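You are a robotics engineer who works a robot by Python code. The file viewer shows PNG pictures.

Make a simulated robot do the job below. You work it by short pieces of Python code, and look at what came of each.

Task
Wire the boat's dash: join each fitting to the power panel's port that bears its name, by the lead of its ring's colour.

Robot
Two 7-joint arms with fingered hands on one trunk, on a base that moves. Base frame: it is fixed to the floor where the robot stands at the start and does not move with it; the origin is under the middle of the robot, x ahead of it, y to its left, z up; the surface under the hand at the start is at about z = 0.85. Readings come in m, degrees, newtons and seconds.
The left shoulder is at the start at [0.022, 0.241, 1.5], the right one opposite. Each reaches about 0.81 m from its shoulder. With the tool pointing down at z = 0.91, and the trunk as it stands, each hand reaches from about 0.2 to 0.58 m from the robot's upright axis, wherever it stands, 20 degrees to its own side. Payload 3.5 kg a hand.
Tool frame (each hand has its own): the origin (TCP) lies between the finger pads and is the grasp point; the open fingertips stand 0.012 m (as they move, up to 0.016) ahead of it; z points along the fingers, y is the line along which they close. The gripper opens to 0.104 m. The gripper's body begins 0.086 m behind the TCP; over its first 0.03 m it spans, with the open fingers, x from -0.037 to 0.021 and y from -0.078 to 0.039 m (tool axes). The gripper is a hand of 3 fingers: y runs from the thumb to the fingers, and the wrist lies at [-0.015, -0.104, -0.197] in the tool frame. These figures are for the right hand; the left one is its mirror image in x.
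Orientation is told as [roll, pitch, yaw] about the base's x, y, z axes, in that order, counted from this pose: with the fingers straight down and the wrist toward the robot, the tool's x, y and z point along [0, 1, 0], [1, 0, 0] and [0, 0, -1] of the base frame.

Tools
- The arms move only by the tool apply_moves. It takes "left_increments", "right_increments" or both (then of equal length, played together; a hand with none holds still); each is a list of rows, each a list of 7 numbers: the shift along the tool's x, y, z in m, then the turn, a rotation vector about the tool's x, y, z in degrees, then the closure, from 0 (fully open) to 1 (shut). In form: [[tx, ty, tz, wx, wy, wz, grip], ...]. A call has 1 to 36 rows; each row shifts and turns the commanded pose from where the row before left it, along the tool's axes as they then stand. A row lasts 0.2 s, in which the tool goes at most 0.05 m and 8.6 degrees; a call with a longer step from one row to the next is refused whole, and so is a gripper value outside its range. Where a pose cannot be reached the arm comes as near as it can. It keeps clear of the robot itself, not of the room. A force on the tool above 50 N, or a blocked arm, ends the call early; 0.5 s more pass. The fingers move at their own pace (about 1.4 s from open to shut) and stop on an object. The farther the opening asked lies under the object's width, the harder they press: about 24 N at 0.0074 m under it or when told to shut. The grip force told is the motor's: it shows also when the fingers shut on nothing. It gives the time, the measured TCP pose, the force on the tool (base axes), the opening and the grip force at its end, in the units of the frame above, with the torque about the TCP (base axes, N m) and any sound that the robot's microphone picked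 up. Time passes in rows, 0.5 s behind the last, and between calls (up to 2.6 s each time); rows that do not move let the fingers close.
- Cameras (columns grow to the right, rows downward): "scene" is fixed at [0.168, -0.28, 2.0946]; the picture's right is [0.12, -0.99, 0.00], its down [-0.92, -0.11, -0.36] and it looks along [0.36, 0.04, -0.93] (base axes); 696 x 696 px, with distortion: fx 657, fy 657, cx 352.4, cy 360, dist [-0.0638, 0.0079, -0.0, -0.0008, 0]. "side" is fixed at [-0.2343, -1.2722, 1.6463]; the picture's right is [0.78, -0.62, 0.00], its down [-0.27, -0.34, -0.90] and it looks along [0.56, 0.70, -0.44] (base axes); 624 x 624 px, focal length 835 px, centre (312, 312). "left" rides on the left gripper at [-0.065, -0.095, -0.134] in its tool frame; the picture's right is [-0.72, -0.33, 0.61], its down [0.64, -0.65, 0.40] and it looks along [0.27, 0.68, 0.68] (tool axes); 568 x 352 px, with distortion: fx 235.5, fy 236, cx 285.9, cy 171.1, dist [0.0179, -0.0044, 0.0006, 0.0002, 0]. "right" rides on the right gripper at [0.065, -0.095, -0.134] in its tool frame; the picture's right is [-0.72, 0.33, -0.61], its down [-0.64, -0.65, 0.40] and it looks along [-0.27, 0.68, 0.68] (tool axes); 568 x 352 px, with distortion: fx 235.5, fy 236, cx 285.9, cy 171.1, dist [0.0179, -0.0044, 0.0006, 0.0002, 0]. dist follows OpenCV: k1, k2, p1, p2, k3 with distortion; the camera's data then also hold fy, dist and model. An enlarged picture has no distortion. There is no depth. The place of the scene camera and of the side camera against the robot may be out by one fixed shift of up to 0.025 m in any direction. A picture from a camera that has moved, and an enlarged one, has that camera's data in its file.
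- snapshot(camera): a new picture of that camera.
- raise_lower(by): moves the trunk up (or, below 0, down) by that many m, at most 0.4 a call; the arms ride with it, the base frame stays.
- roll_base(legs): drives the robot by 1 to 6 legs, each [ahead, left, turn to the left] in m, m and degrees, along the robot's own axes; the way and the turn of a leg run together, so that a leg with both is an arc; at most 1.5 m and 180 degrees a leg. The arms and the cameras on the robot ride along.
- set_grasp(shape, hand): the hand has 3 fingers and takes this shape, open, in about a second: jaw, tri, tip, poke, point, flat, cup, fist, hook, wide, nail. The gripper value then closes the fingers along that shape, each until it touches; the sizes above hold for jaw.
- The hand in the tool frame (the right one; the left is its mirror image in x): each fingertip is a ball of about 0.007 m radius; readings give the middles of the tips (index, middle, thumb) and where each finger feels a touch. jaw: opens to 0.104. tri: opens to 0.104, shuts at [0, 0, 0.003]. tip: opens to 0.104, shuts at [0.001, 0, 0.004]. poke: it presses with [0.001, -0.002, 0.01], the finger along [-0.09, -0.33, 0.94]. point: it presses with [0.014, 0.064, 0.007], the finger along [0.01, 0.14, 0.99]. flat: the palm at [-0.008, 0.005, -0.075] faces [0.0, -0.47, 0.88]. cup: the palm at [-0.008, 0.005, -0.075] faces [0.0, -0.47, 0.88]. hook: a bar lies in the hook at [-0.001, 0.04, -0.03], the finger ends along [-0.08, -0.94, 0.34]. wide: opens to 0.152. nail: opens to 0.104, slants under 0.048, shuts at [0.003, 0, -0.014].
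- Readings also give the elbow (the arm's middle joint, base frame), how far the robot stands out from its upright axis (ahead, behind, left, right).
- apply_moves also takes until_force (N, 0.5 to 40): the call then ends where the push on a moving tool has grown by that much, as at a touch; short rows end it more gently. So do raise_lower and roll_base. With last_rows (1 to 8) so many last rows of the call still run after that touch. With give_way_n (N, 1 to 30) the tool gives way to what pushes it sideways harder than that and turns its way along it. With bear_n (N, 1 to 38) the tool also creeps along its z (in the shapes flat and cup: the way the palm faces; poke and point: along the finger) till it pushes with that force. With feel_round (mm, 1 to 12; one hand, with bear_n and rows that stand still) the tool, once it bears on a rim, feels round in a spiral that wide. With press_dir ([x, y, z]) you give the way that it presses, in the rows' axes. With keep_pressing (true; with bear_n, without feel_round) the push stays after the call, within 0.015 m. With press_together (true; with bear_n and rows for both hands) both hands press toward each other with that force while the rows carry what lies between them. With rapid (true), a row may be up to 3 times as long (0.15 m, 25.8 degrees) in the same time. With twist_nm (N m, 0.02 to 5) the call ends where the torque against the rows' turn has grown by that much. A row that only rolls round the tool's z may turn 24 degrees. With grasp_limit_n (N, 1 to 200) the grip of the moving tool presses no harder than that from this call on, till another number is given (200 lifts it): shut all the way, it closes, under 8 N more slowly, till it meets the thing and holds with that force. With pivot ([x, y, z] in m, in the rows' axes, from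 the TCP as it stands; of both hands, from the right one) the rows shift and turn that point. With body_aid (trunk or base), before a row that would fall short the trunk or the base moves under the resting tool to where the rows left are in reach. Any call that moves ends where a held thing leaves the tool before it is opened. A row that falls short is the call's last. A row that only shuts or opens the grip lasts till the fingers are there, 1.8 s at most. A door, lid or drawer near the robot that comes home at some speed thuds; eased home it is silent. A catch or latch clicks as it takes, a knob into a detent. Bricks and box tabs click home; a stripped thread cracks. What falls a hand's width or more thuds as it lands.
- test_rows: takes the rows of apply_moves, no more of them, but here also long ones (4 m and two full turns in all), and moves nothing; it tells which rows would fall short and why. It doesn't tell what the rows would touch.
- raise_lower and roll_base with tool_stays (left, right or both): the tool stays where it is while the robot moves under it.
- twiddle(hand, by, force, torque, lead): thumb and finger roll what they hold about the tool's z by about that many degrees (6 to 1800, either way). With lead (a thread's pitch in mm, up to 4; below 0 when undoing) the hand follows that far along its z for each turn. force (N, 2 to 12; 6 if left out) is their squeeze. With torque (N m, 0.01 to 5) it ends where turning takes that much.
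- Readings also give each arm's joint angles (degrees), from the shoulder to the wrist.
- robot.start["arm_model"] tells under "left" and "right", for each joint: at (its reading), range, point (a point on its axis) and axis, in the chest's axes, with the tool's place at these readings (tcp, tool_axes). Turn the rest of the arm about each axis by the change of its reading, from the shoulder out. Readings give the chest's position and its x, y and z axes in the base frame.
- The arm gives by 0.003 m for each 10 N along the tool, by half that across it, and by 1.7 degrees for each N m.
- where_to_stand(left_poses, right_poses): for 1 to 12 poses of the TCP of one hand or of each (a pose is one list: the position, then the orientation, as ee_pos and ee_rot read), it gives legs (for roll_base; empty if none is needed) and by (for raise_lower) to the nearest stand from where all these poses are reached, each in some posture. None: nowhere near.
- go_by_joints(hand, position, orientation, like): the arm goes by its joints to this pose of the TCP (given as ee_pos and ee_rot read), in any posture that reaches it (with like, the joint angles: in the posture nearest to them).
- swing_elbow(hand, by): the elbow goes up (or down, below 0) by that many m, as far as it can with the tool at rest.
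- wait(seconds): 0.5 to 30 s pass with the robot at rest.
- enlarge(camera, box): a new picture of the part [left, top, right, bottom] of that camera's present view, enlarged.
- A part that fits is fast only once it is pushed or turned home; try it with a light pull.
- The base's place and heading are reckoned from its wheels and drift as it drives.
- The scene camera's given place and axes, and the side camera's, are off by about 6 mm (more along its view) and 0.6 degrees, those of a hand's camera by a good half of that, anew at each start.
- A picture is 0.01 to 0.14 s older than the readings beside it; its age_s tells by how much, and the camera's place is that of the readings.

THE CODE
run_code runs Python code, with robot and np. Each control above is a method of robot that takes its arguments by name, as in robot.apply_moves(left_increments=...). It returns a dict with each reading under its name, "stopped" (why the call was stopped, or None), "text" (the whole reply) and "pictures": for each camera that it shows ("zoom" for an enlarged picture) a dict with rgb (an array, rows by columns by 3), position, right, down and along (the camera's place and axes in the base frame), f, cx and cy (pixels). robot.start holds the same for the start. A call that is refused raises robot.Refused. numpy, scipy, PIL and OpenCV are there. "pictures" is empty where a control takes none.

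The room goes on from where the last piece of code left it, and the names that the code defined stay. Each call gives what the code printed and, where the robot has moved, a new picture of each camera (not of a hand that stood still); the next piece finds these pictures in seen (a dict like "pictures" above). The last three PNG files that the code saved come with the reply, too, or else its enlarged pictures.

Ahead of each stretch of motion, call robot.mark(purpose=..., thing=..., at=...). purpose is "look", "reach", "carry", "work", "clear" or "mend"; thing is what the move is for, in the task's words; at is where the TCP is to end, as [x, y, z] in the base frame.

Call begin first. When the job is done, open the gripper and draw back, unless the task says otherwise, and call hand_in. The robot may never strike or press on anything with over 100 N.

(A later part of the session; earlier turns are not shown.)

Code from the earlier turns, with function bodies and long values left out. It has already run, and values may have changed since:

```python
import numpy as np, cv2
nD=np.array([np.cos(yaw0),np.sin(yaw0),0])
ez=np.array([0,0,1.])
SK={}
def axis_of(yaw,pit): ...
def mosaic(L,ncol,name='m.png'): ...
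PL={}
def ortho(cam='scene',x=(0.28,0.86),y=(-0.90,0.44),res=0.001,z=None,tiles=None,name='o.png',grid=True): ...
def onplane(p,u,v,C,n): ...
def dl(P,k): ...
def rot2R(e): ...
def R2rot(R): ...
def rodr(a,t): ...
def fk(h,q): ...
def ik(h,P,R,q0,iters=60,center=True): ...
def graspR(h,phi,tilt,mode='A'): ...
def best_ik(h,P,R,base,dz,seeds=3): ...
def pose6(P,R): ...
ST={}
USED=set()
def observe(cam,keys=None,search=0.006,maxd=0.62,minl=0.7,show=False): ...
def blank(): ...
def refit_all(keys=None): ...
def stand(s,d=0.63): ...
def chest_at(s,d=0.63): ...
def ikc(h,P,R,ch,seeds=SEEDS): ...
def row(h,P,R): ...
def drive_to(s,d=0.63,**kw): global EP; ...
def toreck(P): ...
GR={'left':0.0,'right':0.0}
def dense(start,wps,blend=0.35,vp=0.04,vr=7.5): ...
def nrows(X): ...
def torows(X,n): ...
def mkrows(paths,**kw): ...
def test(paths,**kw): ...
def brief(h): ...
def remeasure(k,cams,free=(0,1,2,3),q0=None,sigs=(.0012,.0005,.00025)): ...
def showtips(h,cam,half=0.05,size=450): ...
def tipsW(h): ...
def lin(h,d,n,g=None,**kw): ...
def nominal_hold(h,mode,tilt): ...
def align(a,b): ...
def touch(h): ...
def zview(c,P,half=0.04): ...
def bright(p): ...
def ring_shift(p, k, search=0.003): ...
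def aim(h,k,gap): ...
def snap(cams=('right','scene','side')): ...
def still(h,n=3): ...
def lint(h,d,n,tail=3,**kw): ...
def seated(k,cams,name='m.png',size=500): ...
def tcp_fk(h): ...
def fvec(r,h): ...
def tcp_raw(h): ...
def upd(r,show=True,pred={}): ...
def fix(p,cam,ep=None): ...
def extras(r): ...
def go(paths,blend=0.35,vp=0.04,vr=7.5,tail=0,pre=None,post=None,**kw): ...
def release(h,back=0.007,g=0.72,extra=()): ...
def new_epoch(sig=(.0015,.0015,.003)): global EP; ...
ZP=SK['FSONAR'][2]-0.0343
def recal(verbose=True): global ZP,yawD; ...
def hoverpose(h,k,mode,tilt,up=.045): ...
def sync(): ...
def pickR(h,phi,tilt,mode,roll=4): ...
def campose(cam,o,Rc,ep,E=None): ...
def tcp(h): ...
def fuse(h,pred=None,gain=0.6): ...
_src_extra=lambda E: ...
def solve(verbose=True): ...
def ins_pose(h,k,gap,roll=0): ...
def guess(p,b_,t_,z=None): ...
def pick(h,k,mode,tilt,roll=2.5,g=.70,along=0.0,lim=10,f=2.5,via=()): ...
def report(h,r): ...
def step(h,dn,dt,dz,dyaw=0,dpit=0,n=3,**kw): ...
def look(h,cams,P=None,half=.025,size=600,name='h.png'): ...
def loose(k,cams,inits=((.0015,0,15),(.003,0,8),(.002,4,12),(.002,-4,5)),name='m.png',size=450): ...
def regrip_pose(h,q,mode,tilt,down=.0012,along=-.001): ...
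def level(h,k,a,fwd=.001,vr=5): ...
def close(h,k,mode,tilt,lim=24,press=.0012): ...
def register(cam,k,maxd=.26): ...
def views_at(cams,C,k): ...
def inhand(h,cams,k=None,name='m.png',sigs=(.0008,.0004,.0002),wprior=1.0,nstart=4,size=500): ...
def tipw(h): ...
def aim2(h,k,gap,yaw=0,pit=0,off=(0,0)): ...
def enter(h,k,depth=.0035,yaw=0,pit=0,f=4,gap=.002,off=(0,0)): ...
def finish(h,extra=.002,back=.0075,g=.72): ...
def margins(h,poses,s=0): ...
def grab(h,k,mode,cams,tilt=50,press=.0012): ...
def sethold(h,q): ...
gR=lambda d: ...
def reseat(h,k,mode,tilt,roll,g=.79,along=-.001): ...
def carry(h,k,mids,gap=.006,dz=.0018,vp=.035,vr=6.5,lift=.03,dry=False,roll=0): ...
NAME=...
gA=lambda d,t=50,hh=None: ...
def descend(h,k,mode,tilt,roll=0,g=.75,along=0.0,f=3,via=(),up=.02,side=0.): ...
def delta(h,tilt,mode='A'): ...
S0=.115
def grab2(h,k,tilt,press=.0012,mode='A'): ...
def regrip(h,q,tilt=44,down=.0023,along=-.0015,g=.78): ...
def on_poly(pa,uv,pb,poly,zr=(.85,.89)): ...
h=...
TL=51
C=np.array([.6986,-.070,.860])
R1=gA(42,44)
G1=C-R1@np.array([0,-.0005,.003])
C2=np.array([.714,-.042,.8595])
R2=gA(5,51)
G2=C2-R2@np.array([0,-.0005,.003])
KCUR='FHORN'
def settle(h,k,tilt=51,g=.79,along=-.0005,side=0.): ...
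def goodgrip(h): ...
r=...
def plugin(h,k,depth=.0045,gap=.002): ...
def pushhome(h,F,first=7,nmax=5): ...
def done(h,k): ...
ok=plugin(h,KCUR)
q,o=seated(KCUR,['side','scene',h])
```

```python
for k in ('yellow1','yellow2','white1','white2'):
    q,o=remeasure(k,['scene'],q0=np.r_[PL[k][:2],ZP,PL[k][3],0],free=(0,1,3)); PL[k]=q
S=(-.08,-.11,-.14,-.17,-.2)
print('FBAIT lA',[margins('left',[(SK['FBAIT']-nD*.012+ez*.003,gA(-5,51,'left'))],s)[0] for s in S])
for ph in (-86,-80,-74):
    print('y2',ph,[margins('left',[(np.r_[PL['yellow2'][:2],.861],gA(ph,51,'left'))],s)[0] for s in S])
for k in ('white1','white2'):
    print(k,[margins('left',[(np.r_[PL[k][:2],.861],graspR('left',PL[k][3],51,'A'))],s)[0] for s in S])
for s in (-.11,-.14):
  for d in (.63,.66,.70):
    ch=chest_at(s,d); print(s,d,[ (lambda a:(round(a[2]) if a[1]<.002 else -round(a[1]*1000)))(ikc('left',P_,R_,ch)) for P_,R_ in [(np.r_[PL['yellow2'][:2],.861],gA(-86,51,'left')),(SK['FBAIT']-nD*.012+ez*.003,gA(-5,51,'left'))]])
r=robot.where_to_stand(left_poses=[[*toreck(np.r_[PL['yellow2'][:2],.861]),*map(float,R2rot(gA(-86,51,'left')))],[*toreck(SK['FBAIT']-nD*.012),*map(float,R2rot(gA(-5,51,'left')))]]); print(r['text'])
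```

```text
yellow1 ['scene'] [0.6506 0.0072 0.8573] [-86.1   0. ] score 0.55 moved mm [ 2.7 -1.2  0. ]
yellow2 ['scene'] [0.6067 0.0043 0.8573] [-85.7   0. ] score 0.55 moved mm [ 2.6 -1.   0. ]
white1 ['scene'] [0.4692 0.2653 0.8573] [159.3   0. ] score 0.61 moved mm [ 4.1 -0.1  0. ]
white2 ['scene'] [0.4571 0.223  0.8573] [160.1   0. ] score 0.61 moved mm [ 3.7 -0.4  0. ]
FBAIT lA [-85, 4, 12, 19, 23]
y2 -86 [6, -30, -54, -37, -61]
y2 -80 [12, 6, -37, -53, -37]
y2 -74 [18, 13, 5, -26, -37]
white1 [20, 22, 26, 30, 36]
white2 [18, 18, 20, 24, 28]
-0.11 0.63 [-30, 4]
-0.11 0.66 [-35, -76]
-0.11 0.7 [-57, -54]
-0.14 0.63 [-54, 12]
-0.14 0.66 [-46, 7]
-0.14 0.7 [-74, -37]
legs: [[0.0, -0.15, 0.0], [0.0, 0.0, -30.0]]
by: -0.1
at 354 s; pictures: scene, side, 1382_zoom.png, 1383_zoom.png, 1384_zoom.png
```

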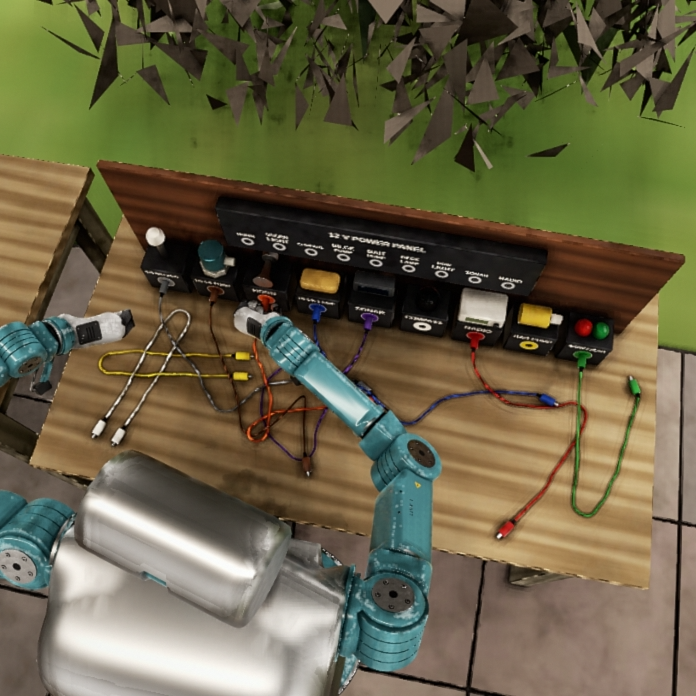

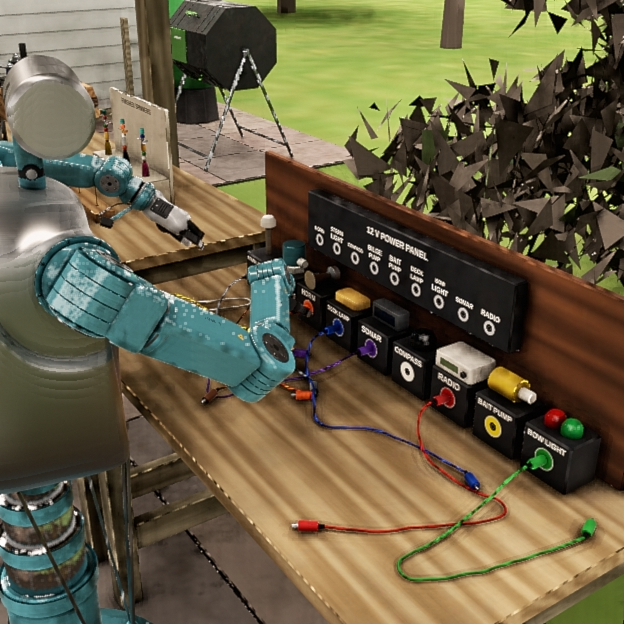

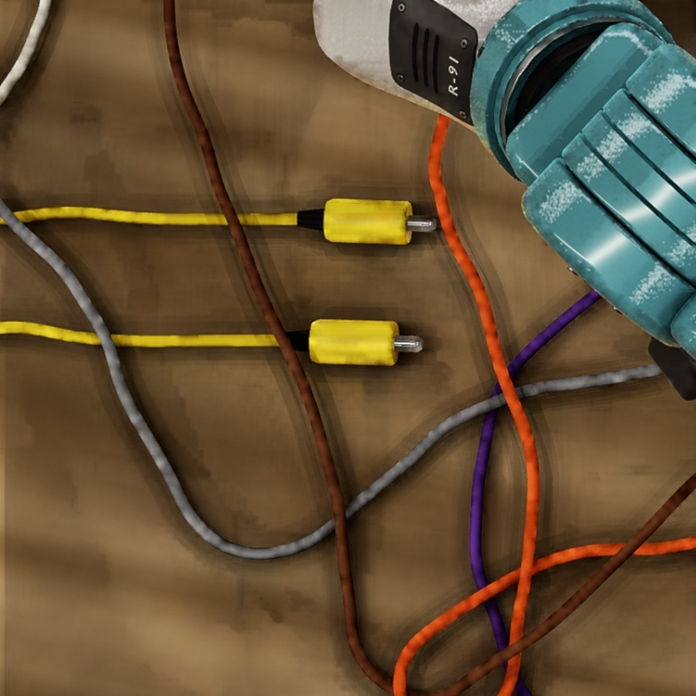

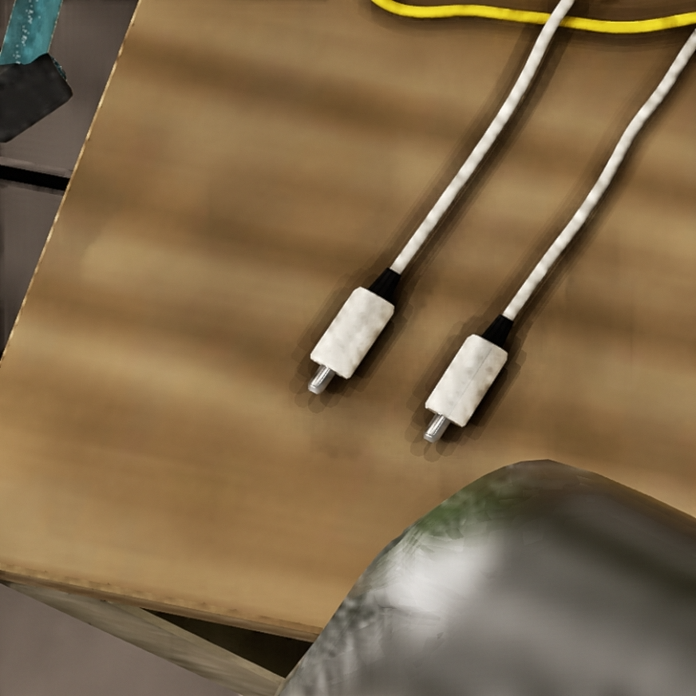

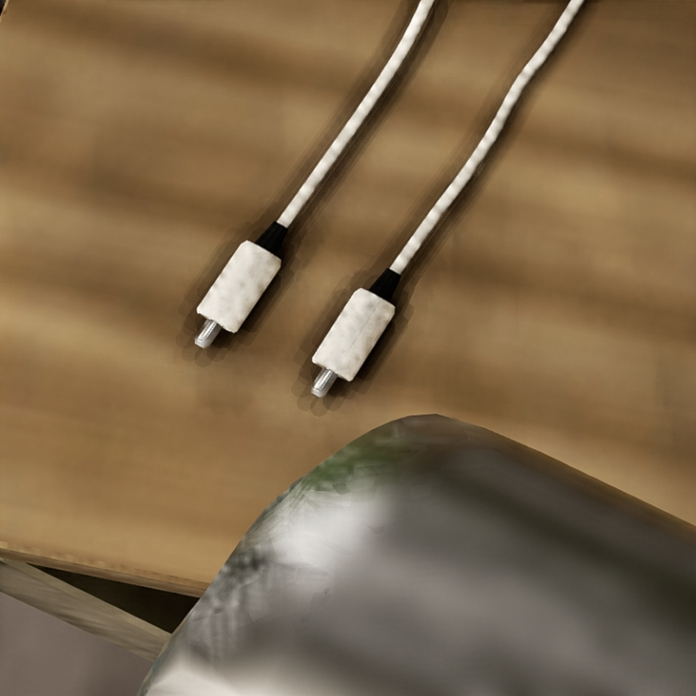

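```python
P,R=tcp('right'); hp=hoverpose('left','yellow2','A',TL,up=.045)
rpath=[(P-nD*.012+ez*.035,R,.72),(np.array([.66,-.18,.99]),gA(-15,48,'right'),.76),(np.array([.60,-.54,.965]),gA(-40,51,'right'),.77)]
lpath=[(np.array([.635,.17,.975]),gA(-25,46,'left'),.77),(np.array([.61,.06,.94]),gA(-72,50,'left'),.77),(hp[0],hp[1],.77)]
rt=test({'left':lpath,'right':rpath})
Cy=np.array([.675,-.335,.861])
print(margins('left',[(Cy,gA(-45,51,'left'))],S0),margins('right',[(Cy,gA(-45,51,'right')),(SK['FBAIT']-nD*.012,gA(-5,51,'right'))],S0))
rt2=test({'left':lpath+[(np.r_[PL['yellow2'][:2],.859],hp[1],1),(np.array([.615,-.03,.93]),hp[1],1),(np.array([.655,-.22,.94]),gA(-60,51,'left'),1),(Cy,gA(-45,51,'left'),1)],'right':[rpath[0],rpath[1],rpath[2]]})
```

```text
17 rows: every row is in reach | left fingertips at the last pose, as now bent (base frame): [[0.588, 0.013, 0.901], [0.608, 0.049, 0.94], [0.628, 0.017, 0.901]] | right fingertips at the last pose, as now bent (base frame): [[0.62, -0.525, 0.962], [0.577, -0.522, 1.002], [0.59, -0.557, 0.963]]
[9] [34, 56]
28 rows: every row is in reach | left fingertips at the last pose, as now bent (base frame): [[0.665, -0.349, 0.86], [0.657, -0.309, 0.899], [0.693, -0.321, 0.861]] | right fingertips at the last pose, as now bent (base frame): [[0.62, -0.525, 0.962], [0.577, -0.522, 1.002], [0.59, -0.557, 0.962]]
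at 354 s; pictures: scene, side
```

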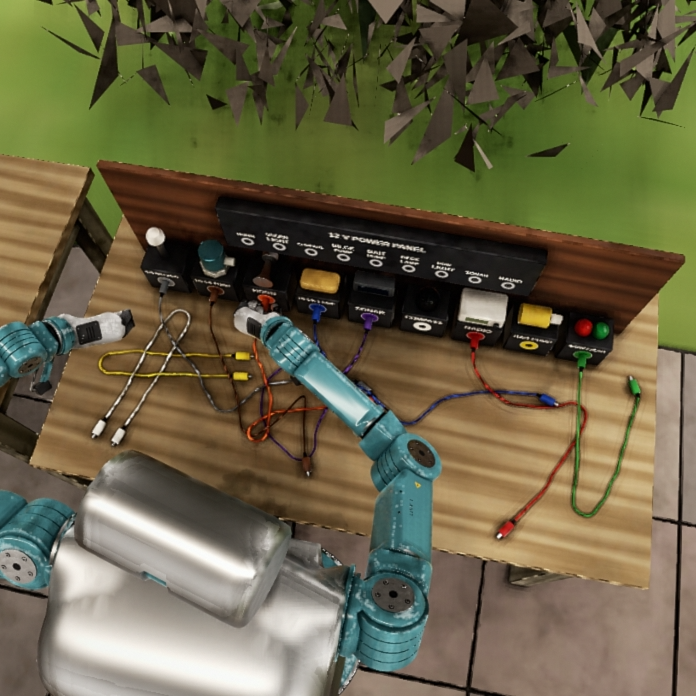

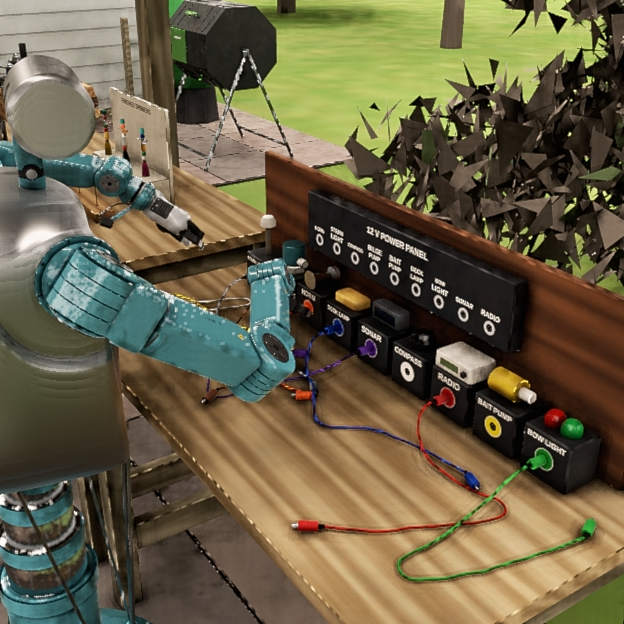

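```python
robot.mark(purpose='reach',thing='yellow lead, first plug',at=toreck(np.r_[PL['yellow2'][:2],.861]))
r=go({'left':lpath,'right':rpath}); h='left'
snap(('left','right','side','scene'))
q,o=remeasure('yellow2',['left'],free=(0,1,3))
mosaic([cv2.resize(x,(400,400)) for x in o]+[cv2.resize(showtips(h,'scene',half=.05),(400,400))],2)
ortho();
```

```text
left t 358.4 P [0.6052 0.0165 0.9026] rot [  51.2    0.3 -175.8] F [0.0, 0.3, 0.1] open 0.0235 grip 0.1 q [74.6, 40.5, -80.8, 73.6, 134.8, -85.9, -164.5] stop: None
   err mm [-0.6  0.2  0.3] deg [-0.18 -0.31 -0.05] 17 rows; elbow [0.471, 0.315, 1.0998]
right t 358.4 P [ 0.6003 -0.5404  0.9649] rot [-50.6  -0.1  50.1] F [-0.8, 0.0, 0.4] open 0.0228 grip 0.0 q [15.4, 93.0, -28.3, 121.0, 25.1, -22.9, 2.3] stop: None
   err mm [ 0.3 -0.4 -0.1] deg [0.33 0.24 0.1 ] 17 rows; elbow [0.1785, -0.6224, 1.1989]
yellow2 ['left'] [0.6088 0.0013 0.8573] [-85.6   0. ] score 0.38 moved mm [ 2.1 -3.   0. ]
at 358 s; pictures: scene, right, left, side, m.png, o.png
```

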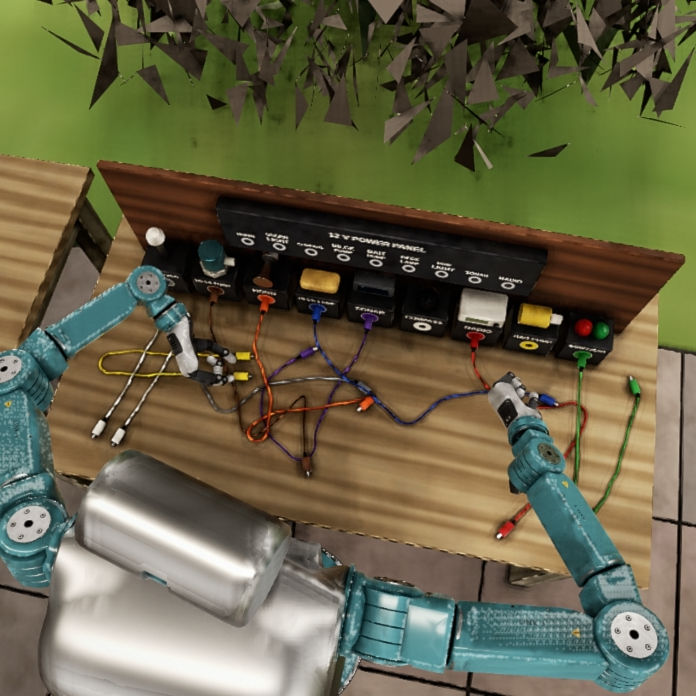

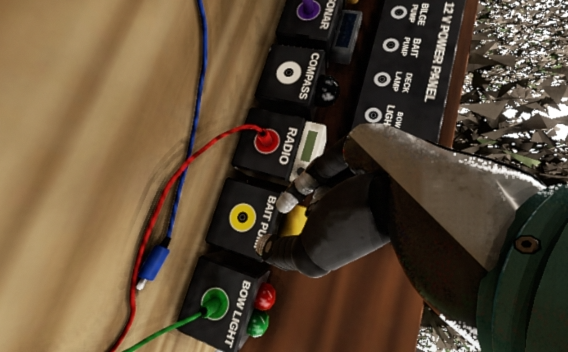

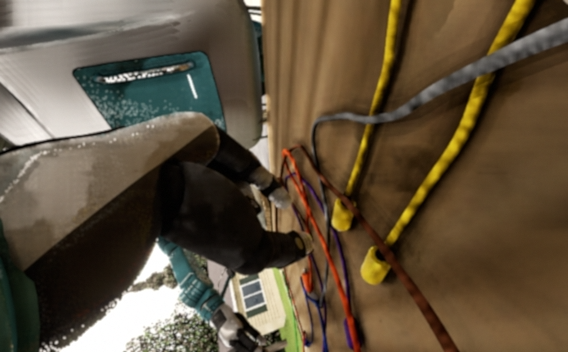

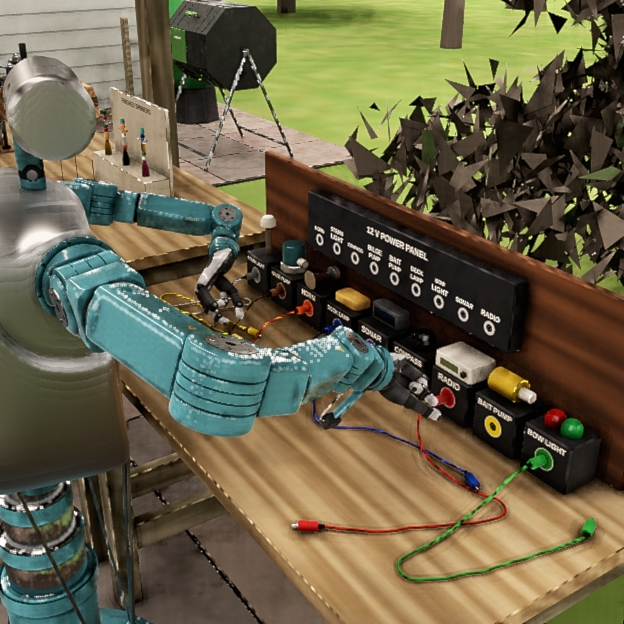

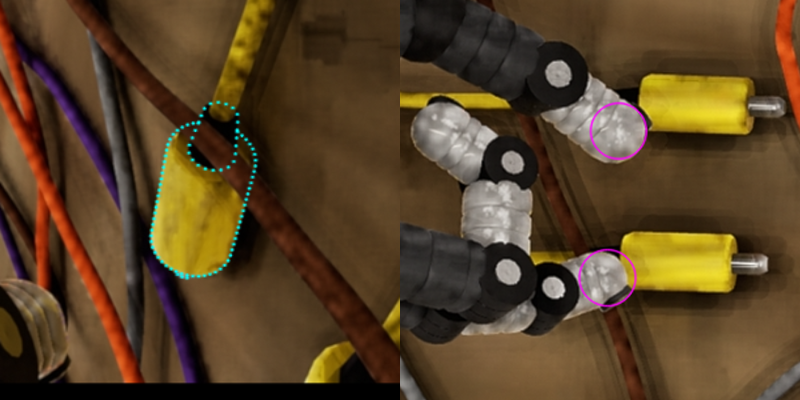

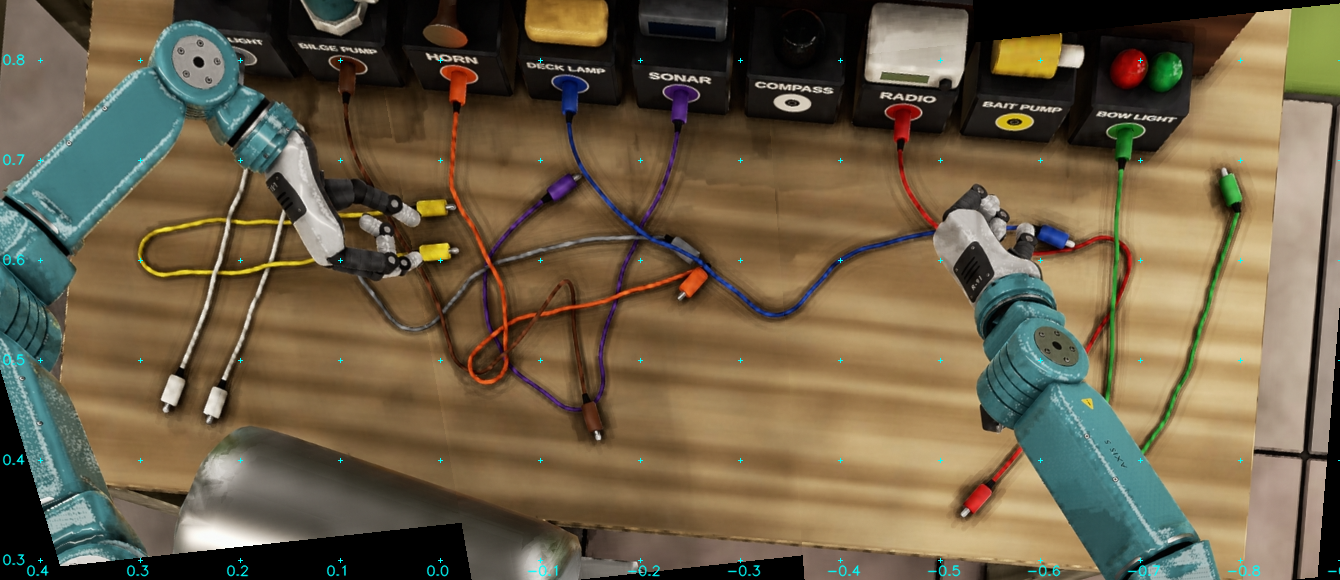

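```python
r=descend(h,'yellow2','A',TL,g=.78,along=.003)
if tcp(h)[0][2]-ZP<.005:
    grab2(h,'yellow2',TL,.0012); print(goodgrip(h))
snap((h,'scene'))
mosaic([showtips(h,c,half=.04) for c in (h,'scene')],2)
```

```text
left t 359.5 P [0.607  0.0038 0.8641] rot [  50.9   -0.1 -175.8] F [-0.1, 0.8, -0.1] open 0.0227 grip 0.1 q [70.0, 35.5, -78.9, 66.8, 131.1, -86.2, -167.5] stop: None
   err mm [ 0.8  0.2 -0.6] deg [ 0.09  0.11 -0.05] 3 rows; elbow [0.4696, 0.2931, 1.0754]
  >> left_touch: [-, -, [-0.0029, -0.0236, 0.0125]] | stopped in row 6 (left hand): the force on the tool changed by as much as was asked; the commanded pose now lies on the row's line, as far along as the tool got
left t 361.3 P [0.6067 0.0044 0.859 ] rot [  50.8   -0.1 -175.8] F [-0.7, -0.4, 0.7] open 0.022 grip 0.1 q [69.5, 35.4, -78.8, 66.6, 130.7, -86.0, -167.8] stop: stopped in row 6 (left hand): the force on the tool changed by as much as was asked; the commanded pose now lies on the row's line, as far along as the tool got
TCP over table mm 9.2 tips [[-0.0005, 0.0197, 0.0042], [0.0091, -0.0033, -0.0473], [-0.0002, -0.0195, 0.003]]
  >> left_mean force: [-0.25, 0.22, 3.3] | left_touch: [[-0.0021, 0.009, 0.0043], -, [0.0006, -0.0067, 0.0019]] | right_mean force: [-0.01, -0.21, 0.32]
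left t 362.5 P [0.6062 0.0038 0.8594] rot [  50.9   -0.1 -175.7] F [-0.1, -0.7, 4.8] open 0.0156 grip 24.1 q [69.3, 35.3, -78.7, 66.6, 130.8, -86.0, -167.9] stop: None
c [-2.6 -0.4  1.5] below TCP by table 2.1
touch down 2.5 tips down 1.8
tips [[-0.0015, 0.0099, 0.0028], [0.0087, -0.003, -0.0557], [0.0004, -0.0115, 0.0016]]
True
at 363 s; pictures: scene, left, side, m.png
```

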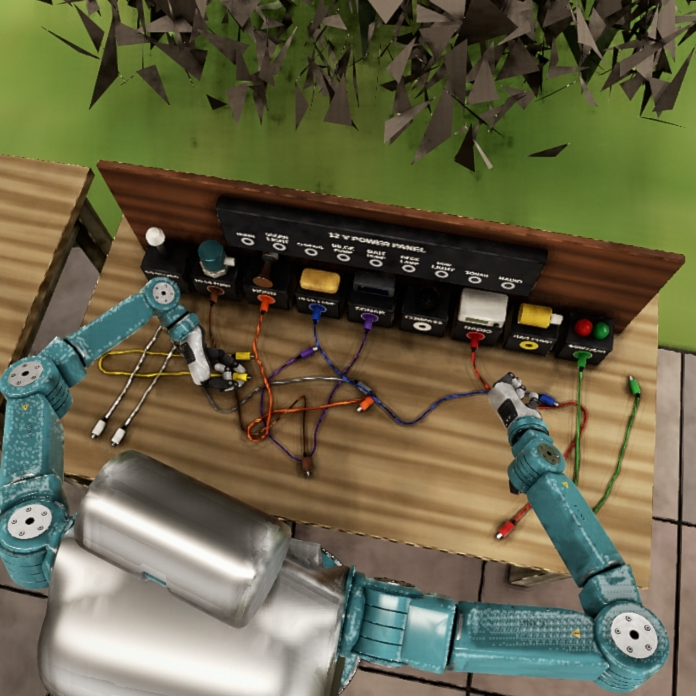

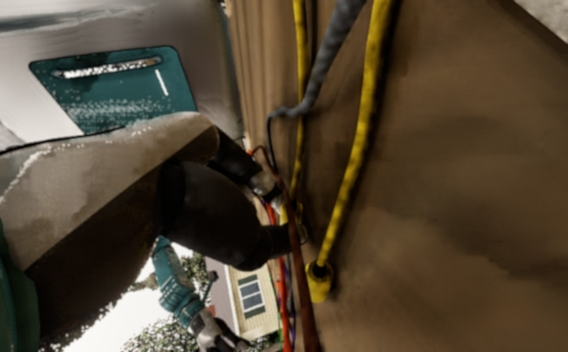

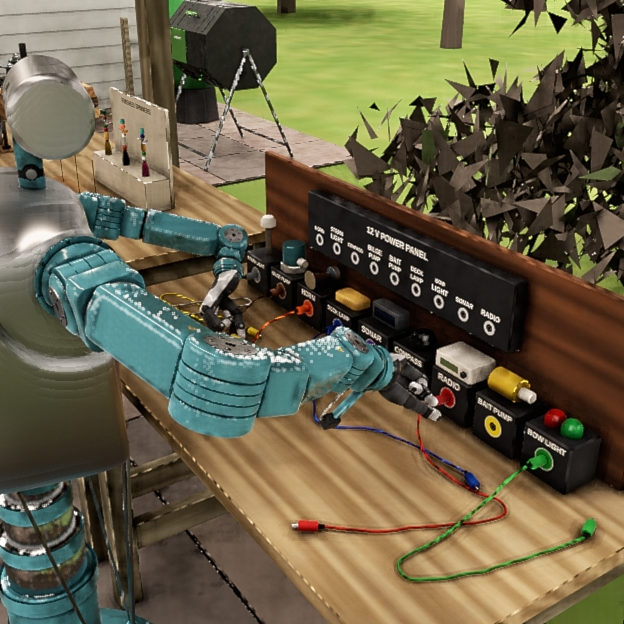

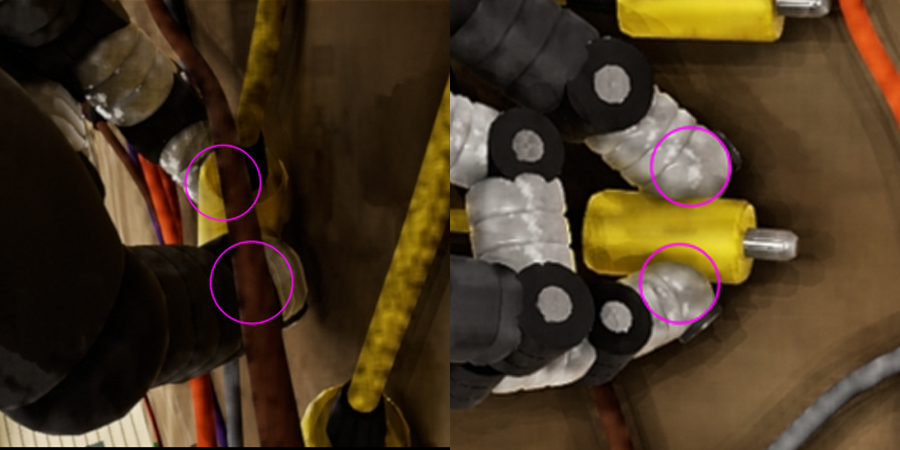

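```python
P,R=tcp(h); Ry=gA(-45,TL)
path=[(P+[0,-.008,.03],R,1.),(np.array([.62,-.08,.925]),gA(-80,TL),1.),(np.array([.655,-.24,.925]),gA(-60,TL),1.),(np.array([.671,-.328,.885]),Ry,1.),(np.array([.673,-.333,.8635]),Ry,1.)]
rt=test({h:path},vp=.032)
robot.mark(purpose='carry',thing='yellow plug, passed to the right hand by way of the table',at=toreck(path[-1][0]))
r=go({h:path},vp=.032,tail=1); delta(h,TL)
if not r['stopped']:
    r=upd(robot.apply_moves(left_increments=[[0,0,0,0,0,0,.76]]),False); GR[h]=.76
snap(('left','right','side','scene'))
ortho();
```

```text
15 rows: every row is in reach | left fingertips at the last pose, as now bent (base frame): [[0.666, -0.341, 0.86], [0.649, -0.304, 0.905], [0.683, -0.325, 0.862]]
  >> left_touch: [[-0.001, 0.0079, 0.0029], -, [-0.0016, -0.007, 0.0016]]
left t 366.3 P [ 0.6727 -0.334   0.863 ] rot [  51.    -0.2 -135. ] F [0.2, 0.9, -1.1] open 0.013 grip 11.0 q [71.6, -10.8, -82.8, 40.2, 117.6, -35.0, -129.2] stop: None
   err mm [-0.3 -1.  -0.5] deg [-0.14  0.14  0.  ] 16 rows; elbow [0.4766, 0.0548, 1.0693]
touch down 2.4 tips down 3.3
at 368 s; pictures: scene, left, side, o.png
```

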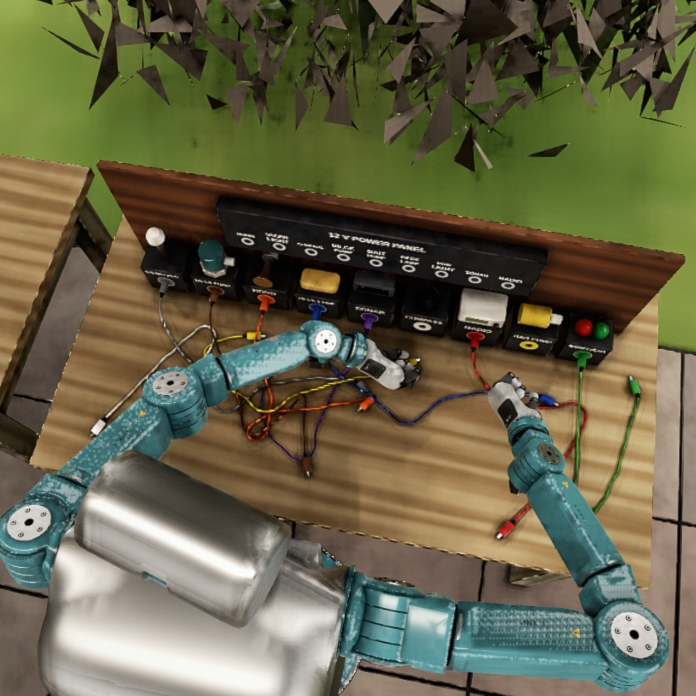

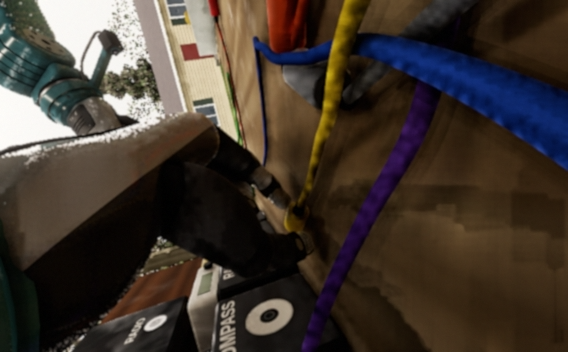

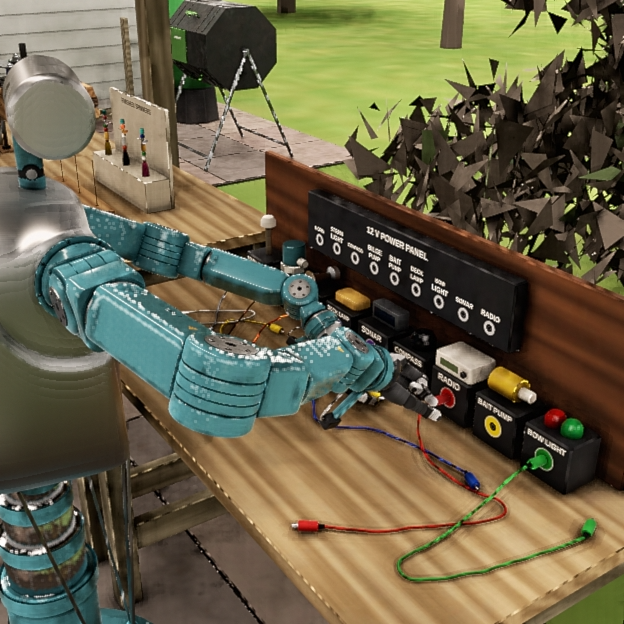

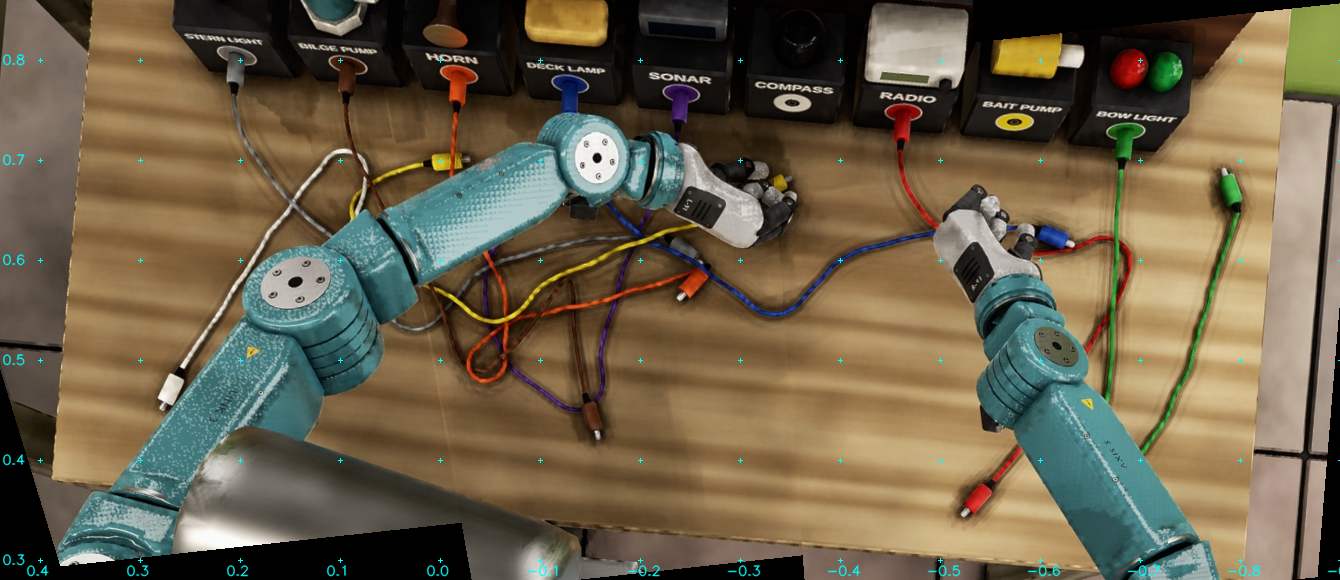

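```python
q,o=remeasure('yellow2',['scene','left'],q0=[.673,-.333,ZP,np.radians(-45),0],free=(0,1,3),sigs=(.002,.001,.0005,.00025)); PL['yellow2']=q
P,R=tcp('left')
lpath=[(P+[-.005,.005,.04],R,.76),(np.array([.65,-.15,.98]),gA(-30,48,'left'),.76),(np.array([.64,.12,1.0]),gA(15,42,'left'),.76)]
hp=hoverpose('right','yellow2','A',TL,up=.045); Pr,Rr=tcp('right')
rpath=[(np.array([.62,-.47,.96]),gA(-42,51,'right'),.77),(hp[0]+[-.005,-.02,.02],hp[1],.77),(hp[0],hp[1],.77)]
rt=test({'left':lpath,'right':rpath},vp=.035)
if 'every row' in rt['text']:
    robot.mark(purpose='reach',thing='yellow plug, with the right hand',at=toreck(np.r_[q[:2],.861]))
    r=go({'left':lpath,'right':rpath},vp=.035); h='right'
    snap(('left','right','side','scene'))
    q,o=remeasure('yellow2',['scene','right','side'],free=(0,1,3)); 
    mosaic([cv2.resize(x,(400,400)) for x in o]+[cv2.resize(showtips(h,'scene',half=.05),(400,400))],4)
    ortho()
```

```text
yellow2 ['scene', 'left'] [ 0.6725 -0.3303  0.8573] [-66.5   0. ] score 0.21 moved mm [-0.5  2.7  0. ]
17 rows: every row is in reach | left fingertips at the last pose, as now bent (base frame): [[0.648, 0.104, 0.998], [0.614, 0.118, 1.044], [0.637, 0.142, 0.999]] | right fingertips at the last pose, as now bent (base frame): [[0.689, -0.314, 0.9], [0.654, -0.292, 0.939], [0.653, -0.329, 0.901]]
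left t 372.5 P [0.6382 0.1209 1.0017] rot [ 42.2   0.  -75. ] F [-0.4, -0.2, 0.4] open 0.0257 grip 0.1 q [74.0, 73.6, -71.9, 135.1, 46.7, -48.0, -10.6] stop: None
   err mm [-1.8  0.9  1.7] deg [ 0.05 -0.19  0.  ] 17 rows; elbow [0.3539, 0.4366, 1.1543]
right t 372.5 P [ 0.6684 -0.3186  0.9024] rot [-51.   -0.1  23.6] F [0.5, -1.8, 0.0] open 0.0228 grip 0.0 q [38.8, 22.3, -48.3, 109.9, -16.1, -87.7, -0.4] stop: None
   err mm [0.7 0.6 0.1] deg [ 0.04 -0.09  0.08] 17 rows; elbow [0.3373, -0.4245, 0.9567]
yellow2 ['scene', 'right', 'side'] [ 0.671  -0.3307  0.8573] [-62.1   0. ] score 0.3 moved mm [-1.4 -0.4  0. ]
at 373 s; pictures: scene, right, left, side, m.png, o.png
```

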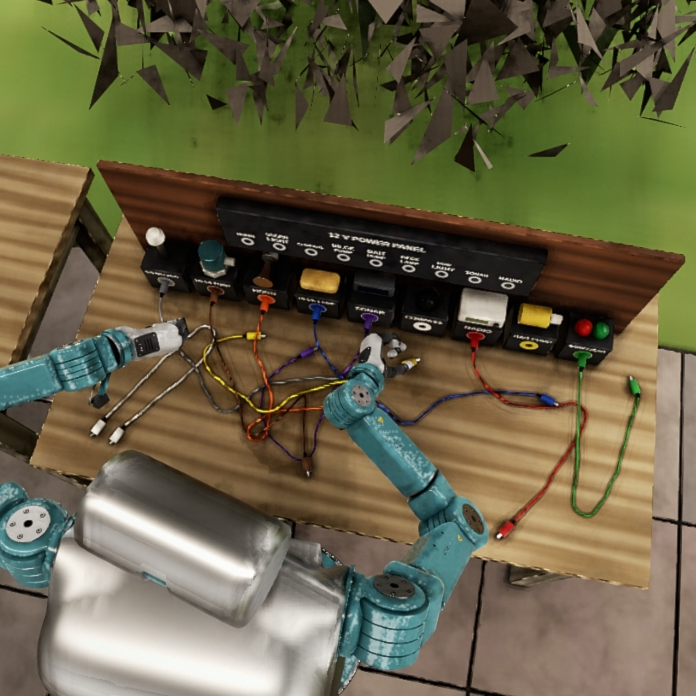

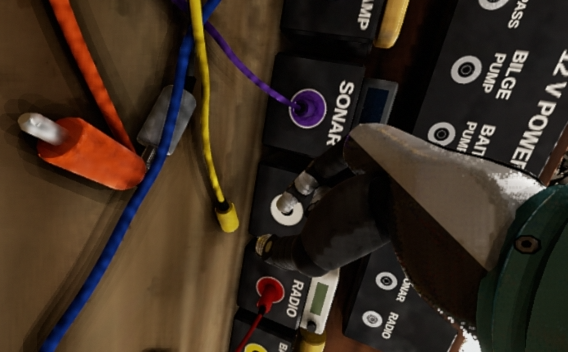

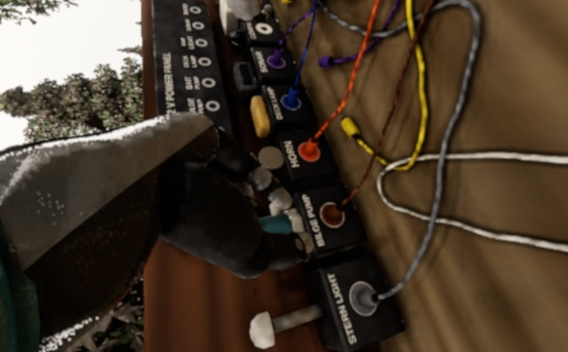

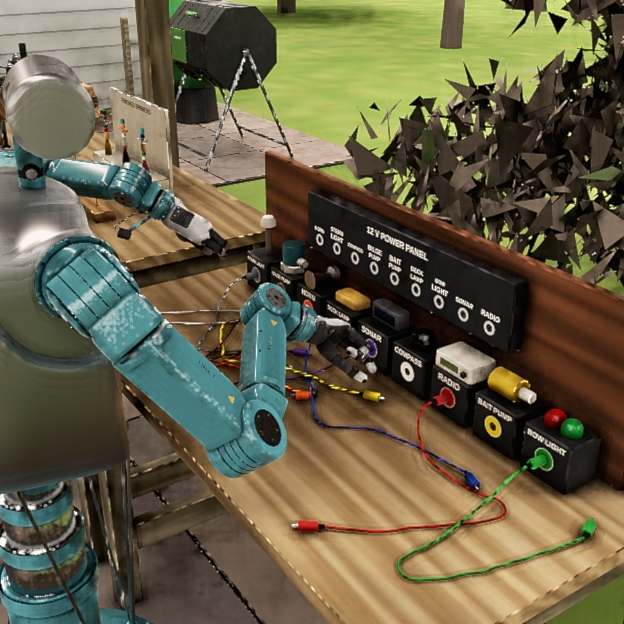

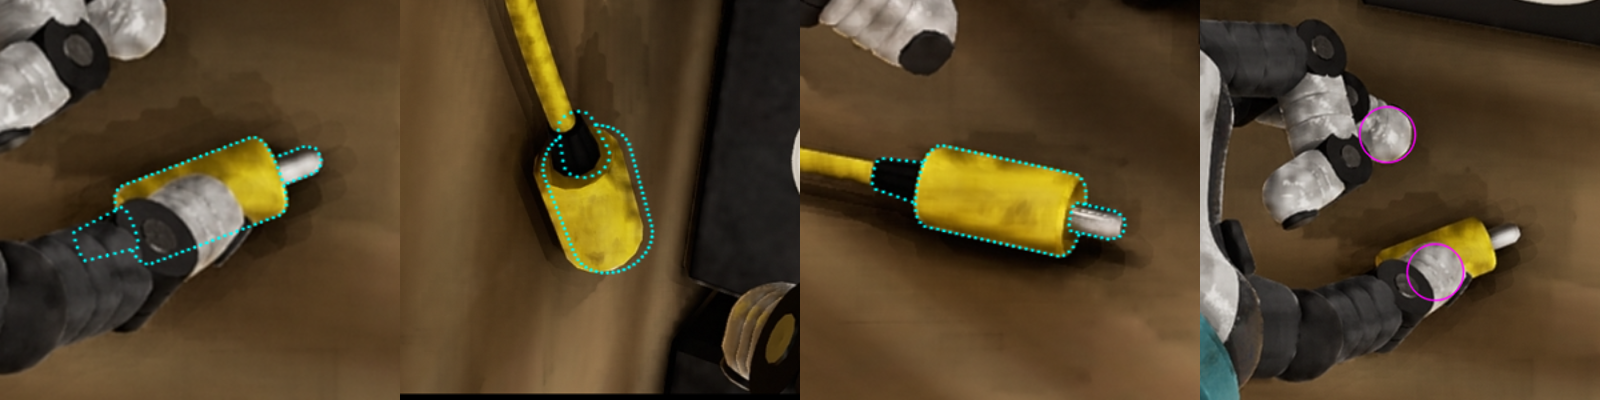

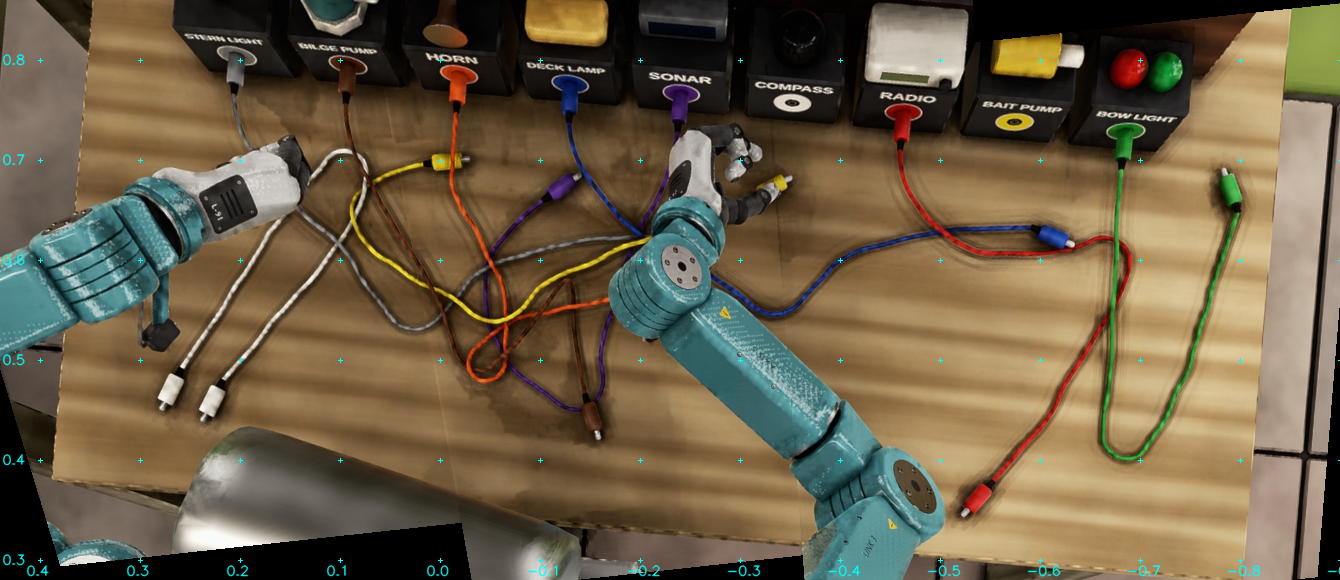

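```python
PL['yellow2']=q; KCUR='FBAIT'
r=descend(h,'yellow2','A',TL,g=.78,along=-.0005)
if tcp(h)[0][2]-ZP<.0048:
    grab2(h,'yellow2',TL,.0012)
    if goodgrip(h):
        r=carry(h,KCUR,[((.662,-.40,.925),-50),((.665,-.51,.92),-22)],lift=.028,vp=.03,vr=7.5,gap=.006,dz=.0025); delta(h,TL)
        snap((h,'side','scene'))
        if r and not r['stopped']: vs=inhand(h,['side','scene',h],KCUR,nstart=4,size=500,wprior=.4)
```

```text
right t 373.5 P [ 0.671  -0.3287  0.8647] rot [-50.9  -0.1  28. ] F [1.2, -0.8, -0.7] open 0.0225 grip 0.0 q [35.1, 26.2, -48.7, 107.3, -15.6, -77.4, 1.2] stop: None
   err mm [ 0.8 -0.7 -0. ] deg [ 0.14 -0.04  0.08] 3 rows; elbow [0.318, -0.4407, 0.954]
  >> right_touch: [-, -, [0.0036, -0.0226, 0.0124]] | stopped in row 7 (right hand): the force on the tool changed by as much as was asked; the commanded pose now lies on the row's line, as far along as the tool got
right t 375.4 P [ 0.67   -0.3281  0.8598] rot [-50.9  -0.1  28. ] F [0.2, -0.9, 0.9] open 0.0247 grip 0.0 q [34.5, 26.1, -48.9, 107.2, -16.2, -77.1, 1.6] stop: stopped in row 7 (right hand): the force on the tool changed by as much as was asked; the commanded pose now lies on the row's line, as far along as the tool got
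TCP over table mm 10.0 tips [[0.0003, 0.0186, 0.0023], [-0.0089, -0.0044, -0.047], [-0.0008, -0.0186, 0.0036]]
  >> left_mean force: [0.04, -0.29, -0.2] | right_mean force: [0.83, -0.67, 3.86] | right_touch: [[0.003, 0.01, 0.0046], -, [0.0001, -0.0061, 0.0009]]
right t 376.6 P [ 0.6704 -0.3283  0.8605] rot [-51.2  -0.4  27.8] F [0.6, -0.3, 3.8] open 0.0186 grip 23.7 q [34.7, 26.0, -48.8, 107.0, -16.4, -76.9, 1.7] stop: None
c [ 0.8 -0.4  3.7] below TCP by table 3.2
touch down 2.9 tips down 2.6
tips [[0.0029, 0.0129, 0.0032], [-0.0085, -0.0032, -0.0553], [0.0007, -0.011, 0.0007]]
12 rows: every row is in reach | right fingertips at the last pose, as now bent (base frame): [[0.693, -0.549, 0.894], [0.653, -0.561, 0.938], [0.691, -0.572, 0.895]]
  >> right_touch: [[0.0002, 0.0073, 0.0039], -, [0.0014, -0.0074, 0.0032]]
right t 379.8 P [ 0.6893 -0.5614  0.897 ] rot [-50.7  -0.2  85.1] F [0.2, 0.9, 0.0] open 0.0144 grip 11.0 q [47.1, 62.6, -43.4, 66.7, 128.4, -49.5, -138.2] stop: None
   err mm [-0.6  0.3 -0.1] deg [ 0.24  0.48 -0.02] 13 rows; elbow [0.2726, -0.5846, 1.0848]
[[0.0014, 0.0124, 0.0027], [-0.0093, -0.0027, -0.0593], [0.0008, -0.0115, 0.0022]] [[0.0002, 0.0073, 0.0039], None, [0.0014, -0.0074, 0.0032]]
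touch down 2.9 tips down 2.4
 reg right [-1.2  0.9  0.3] [('FCOMPASS', [-1.3, 1.7, 0.3], 0.4)]
  0.192 tip-socket (n,t,z) [-5.7  0.9  0.3] yaw,pitch off [-4.2  3. ]
  0.192 tip-socket (n,t,z) [-5.6  0.9  0.2] yaw,pitch off [-4.3  2.9]
  0.128 tip-socket (n,t,z) [-8.5  1.8  4. ] yaw,pitch off [-5.7 -5.8]
in hand c mm [2.7 1.9 6.6] below TCP 6.3 tilt 47.7 skew -4.2
at 387 s; pictures: scene, right, side, m.png
```

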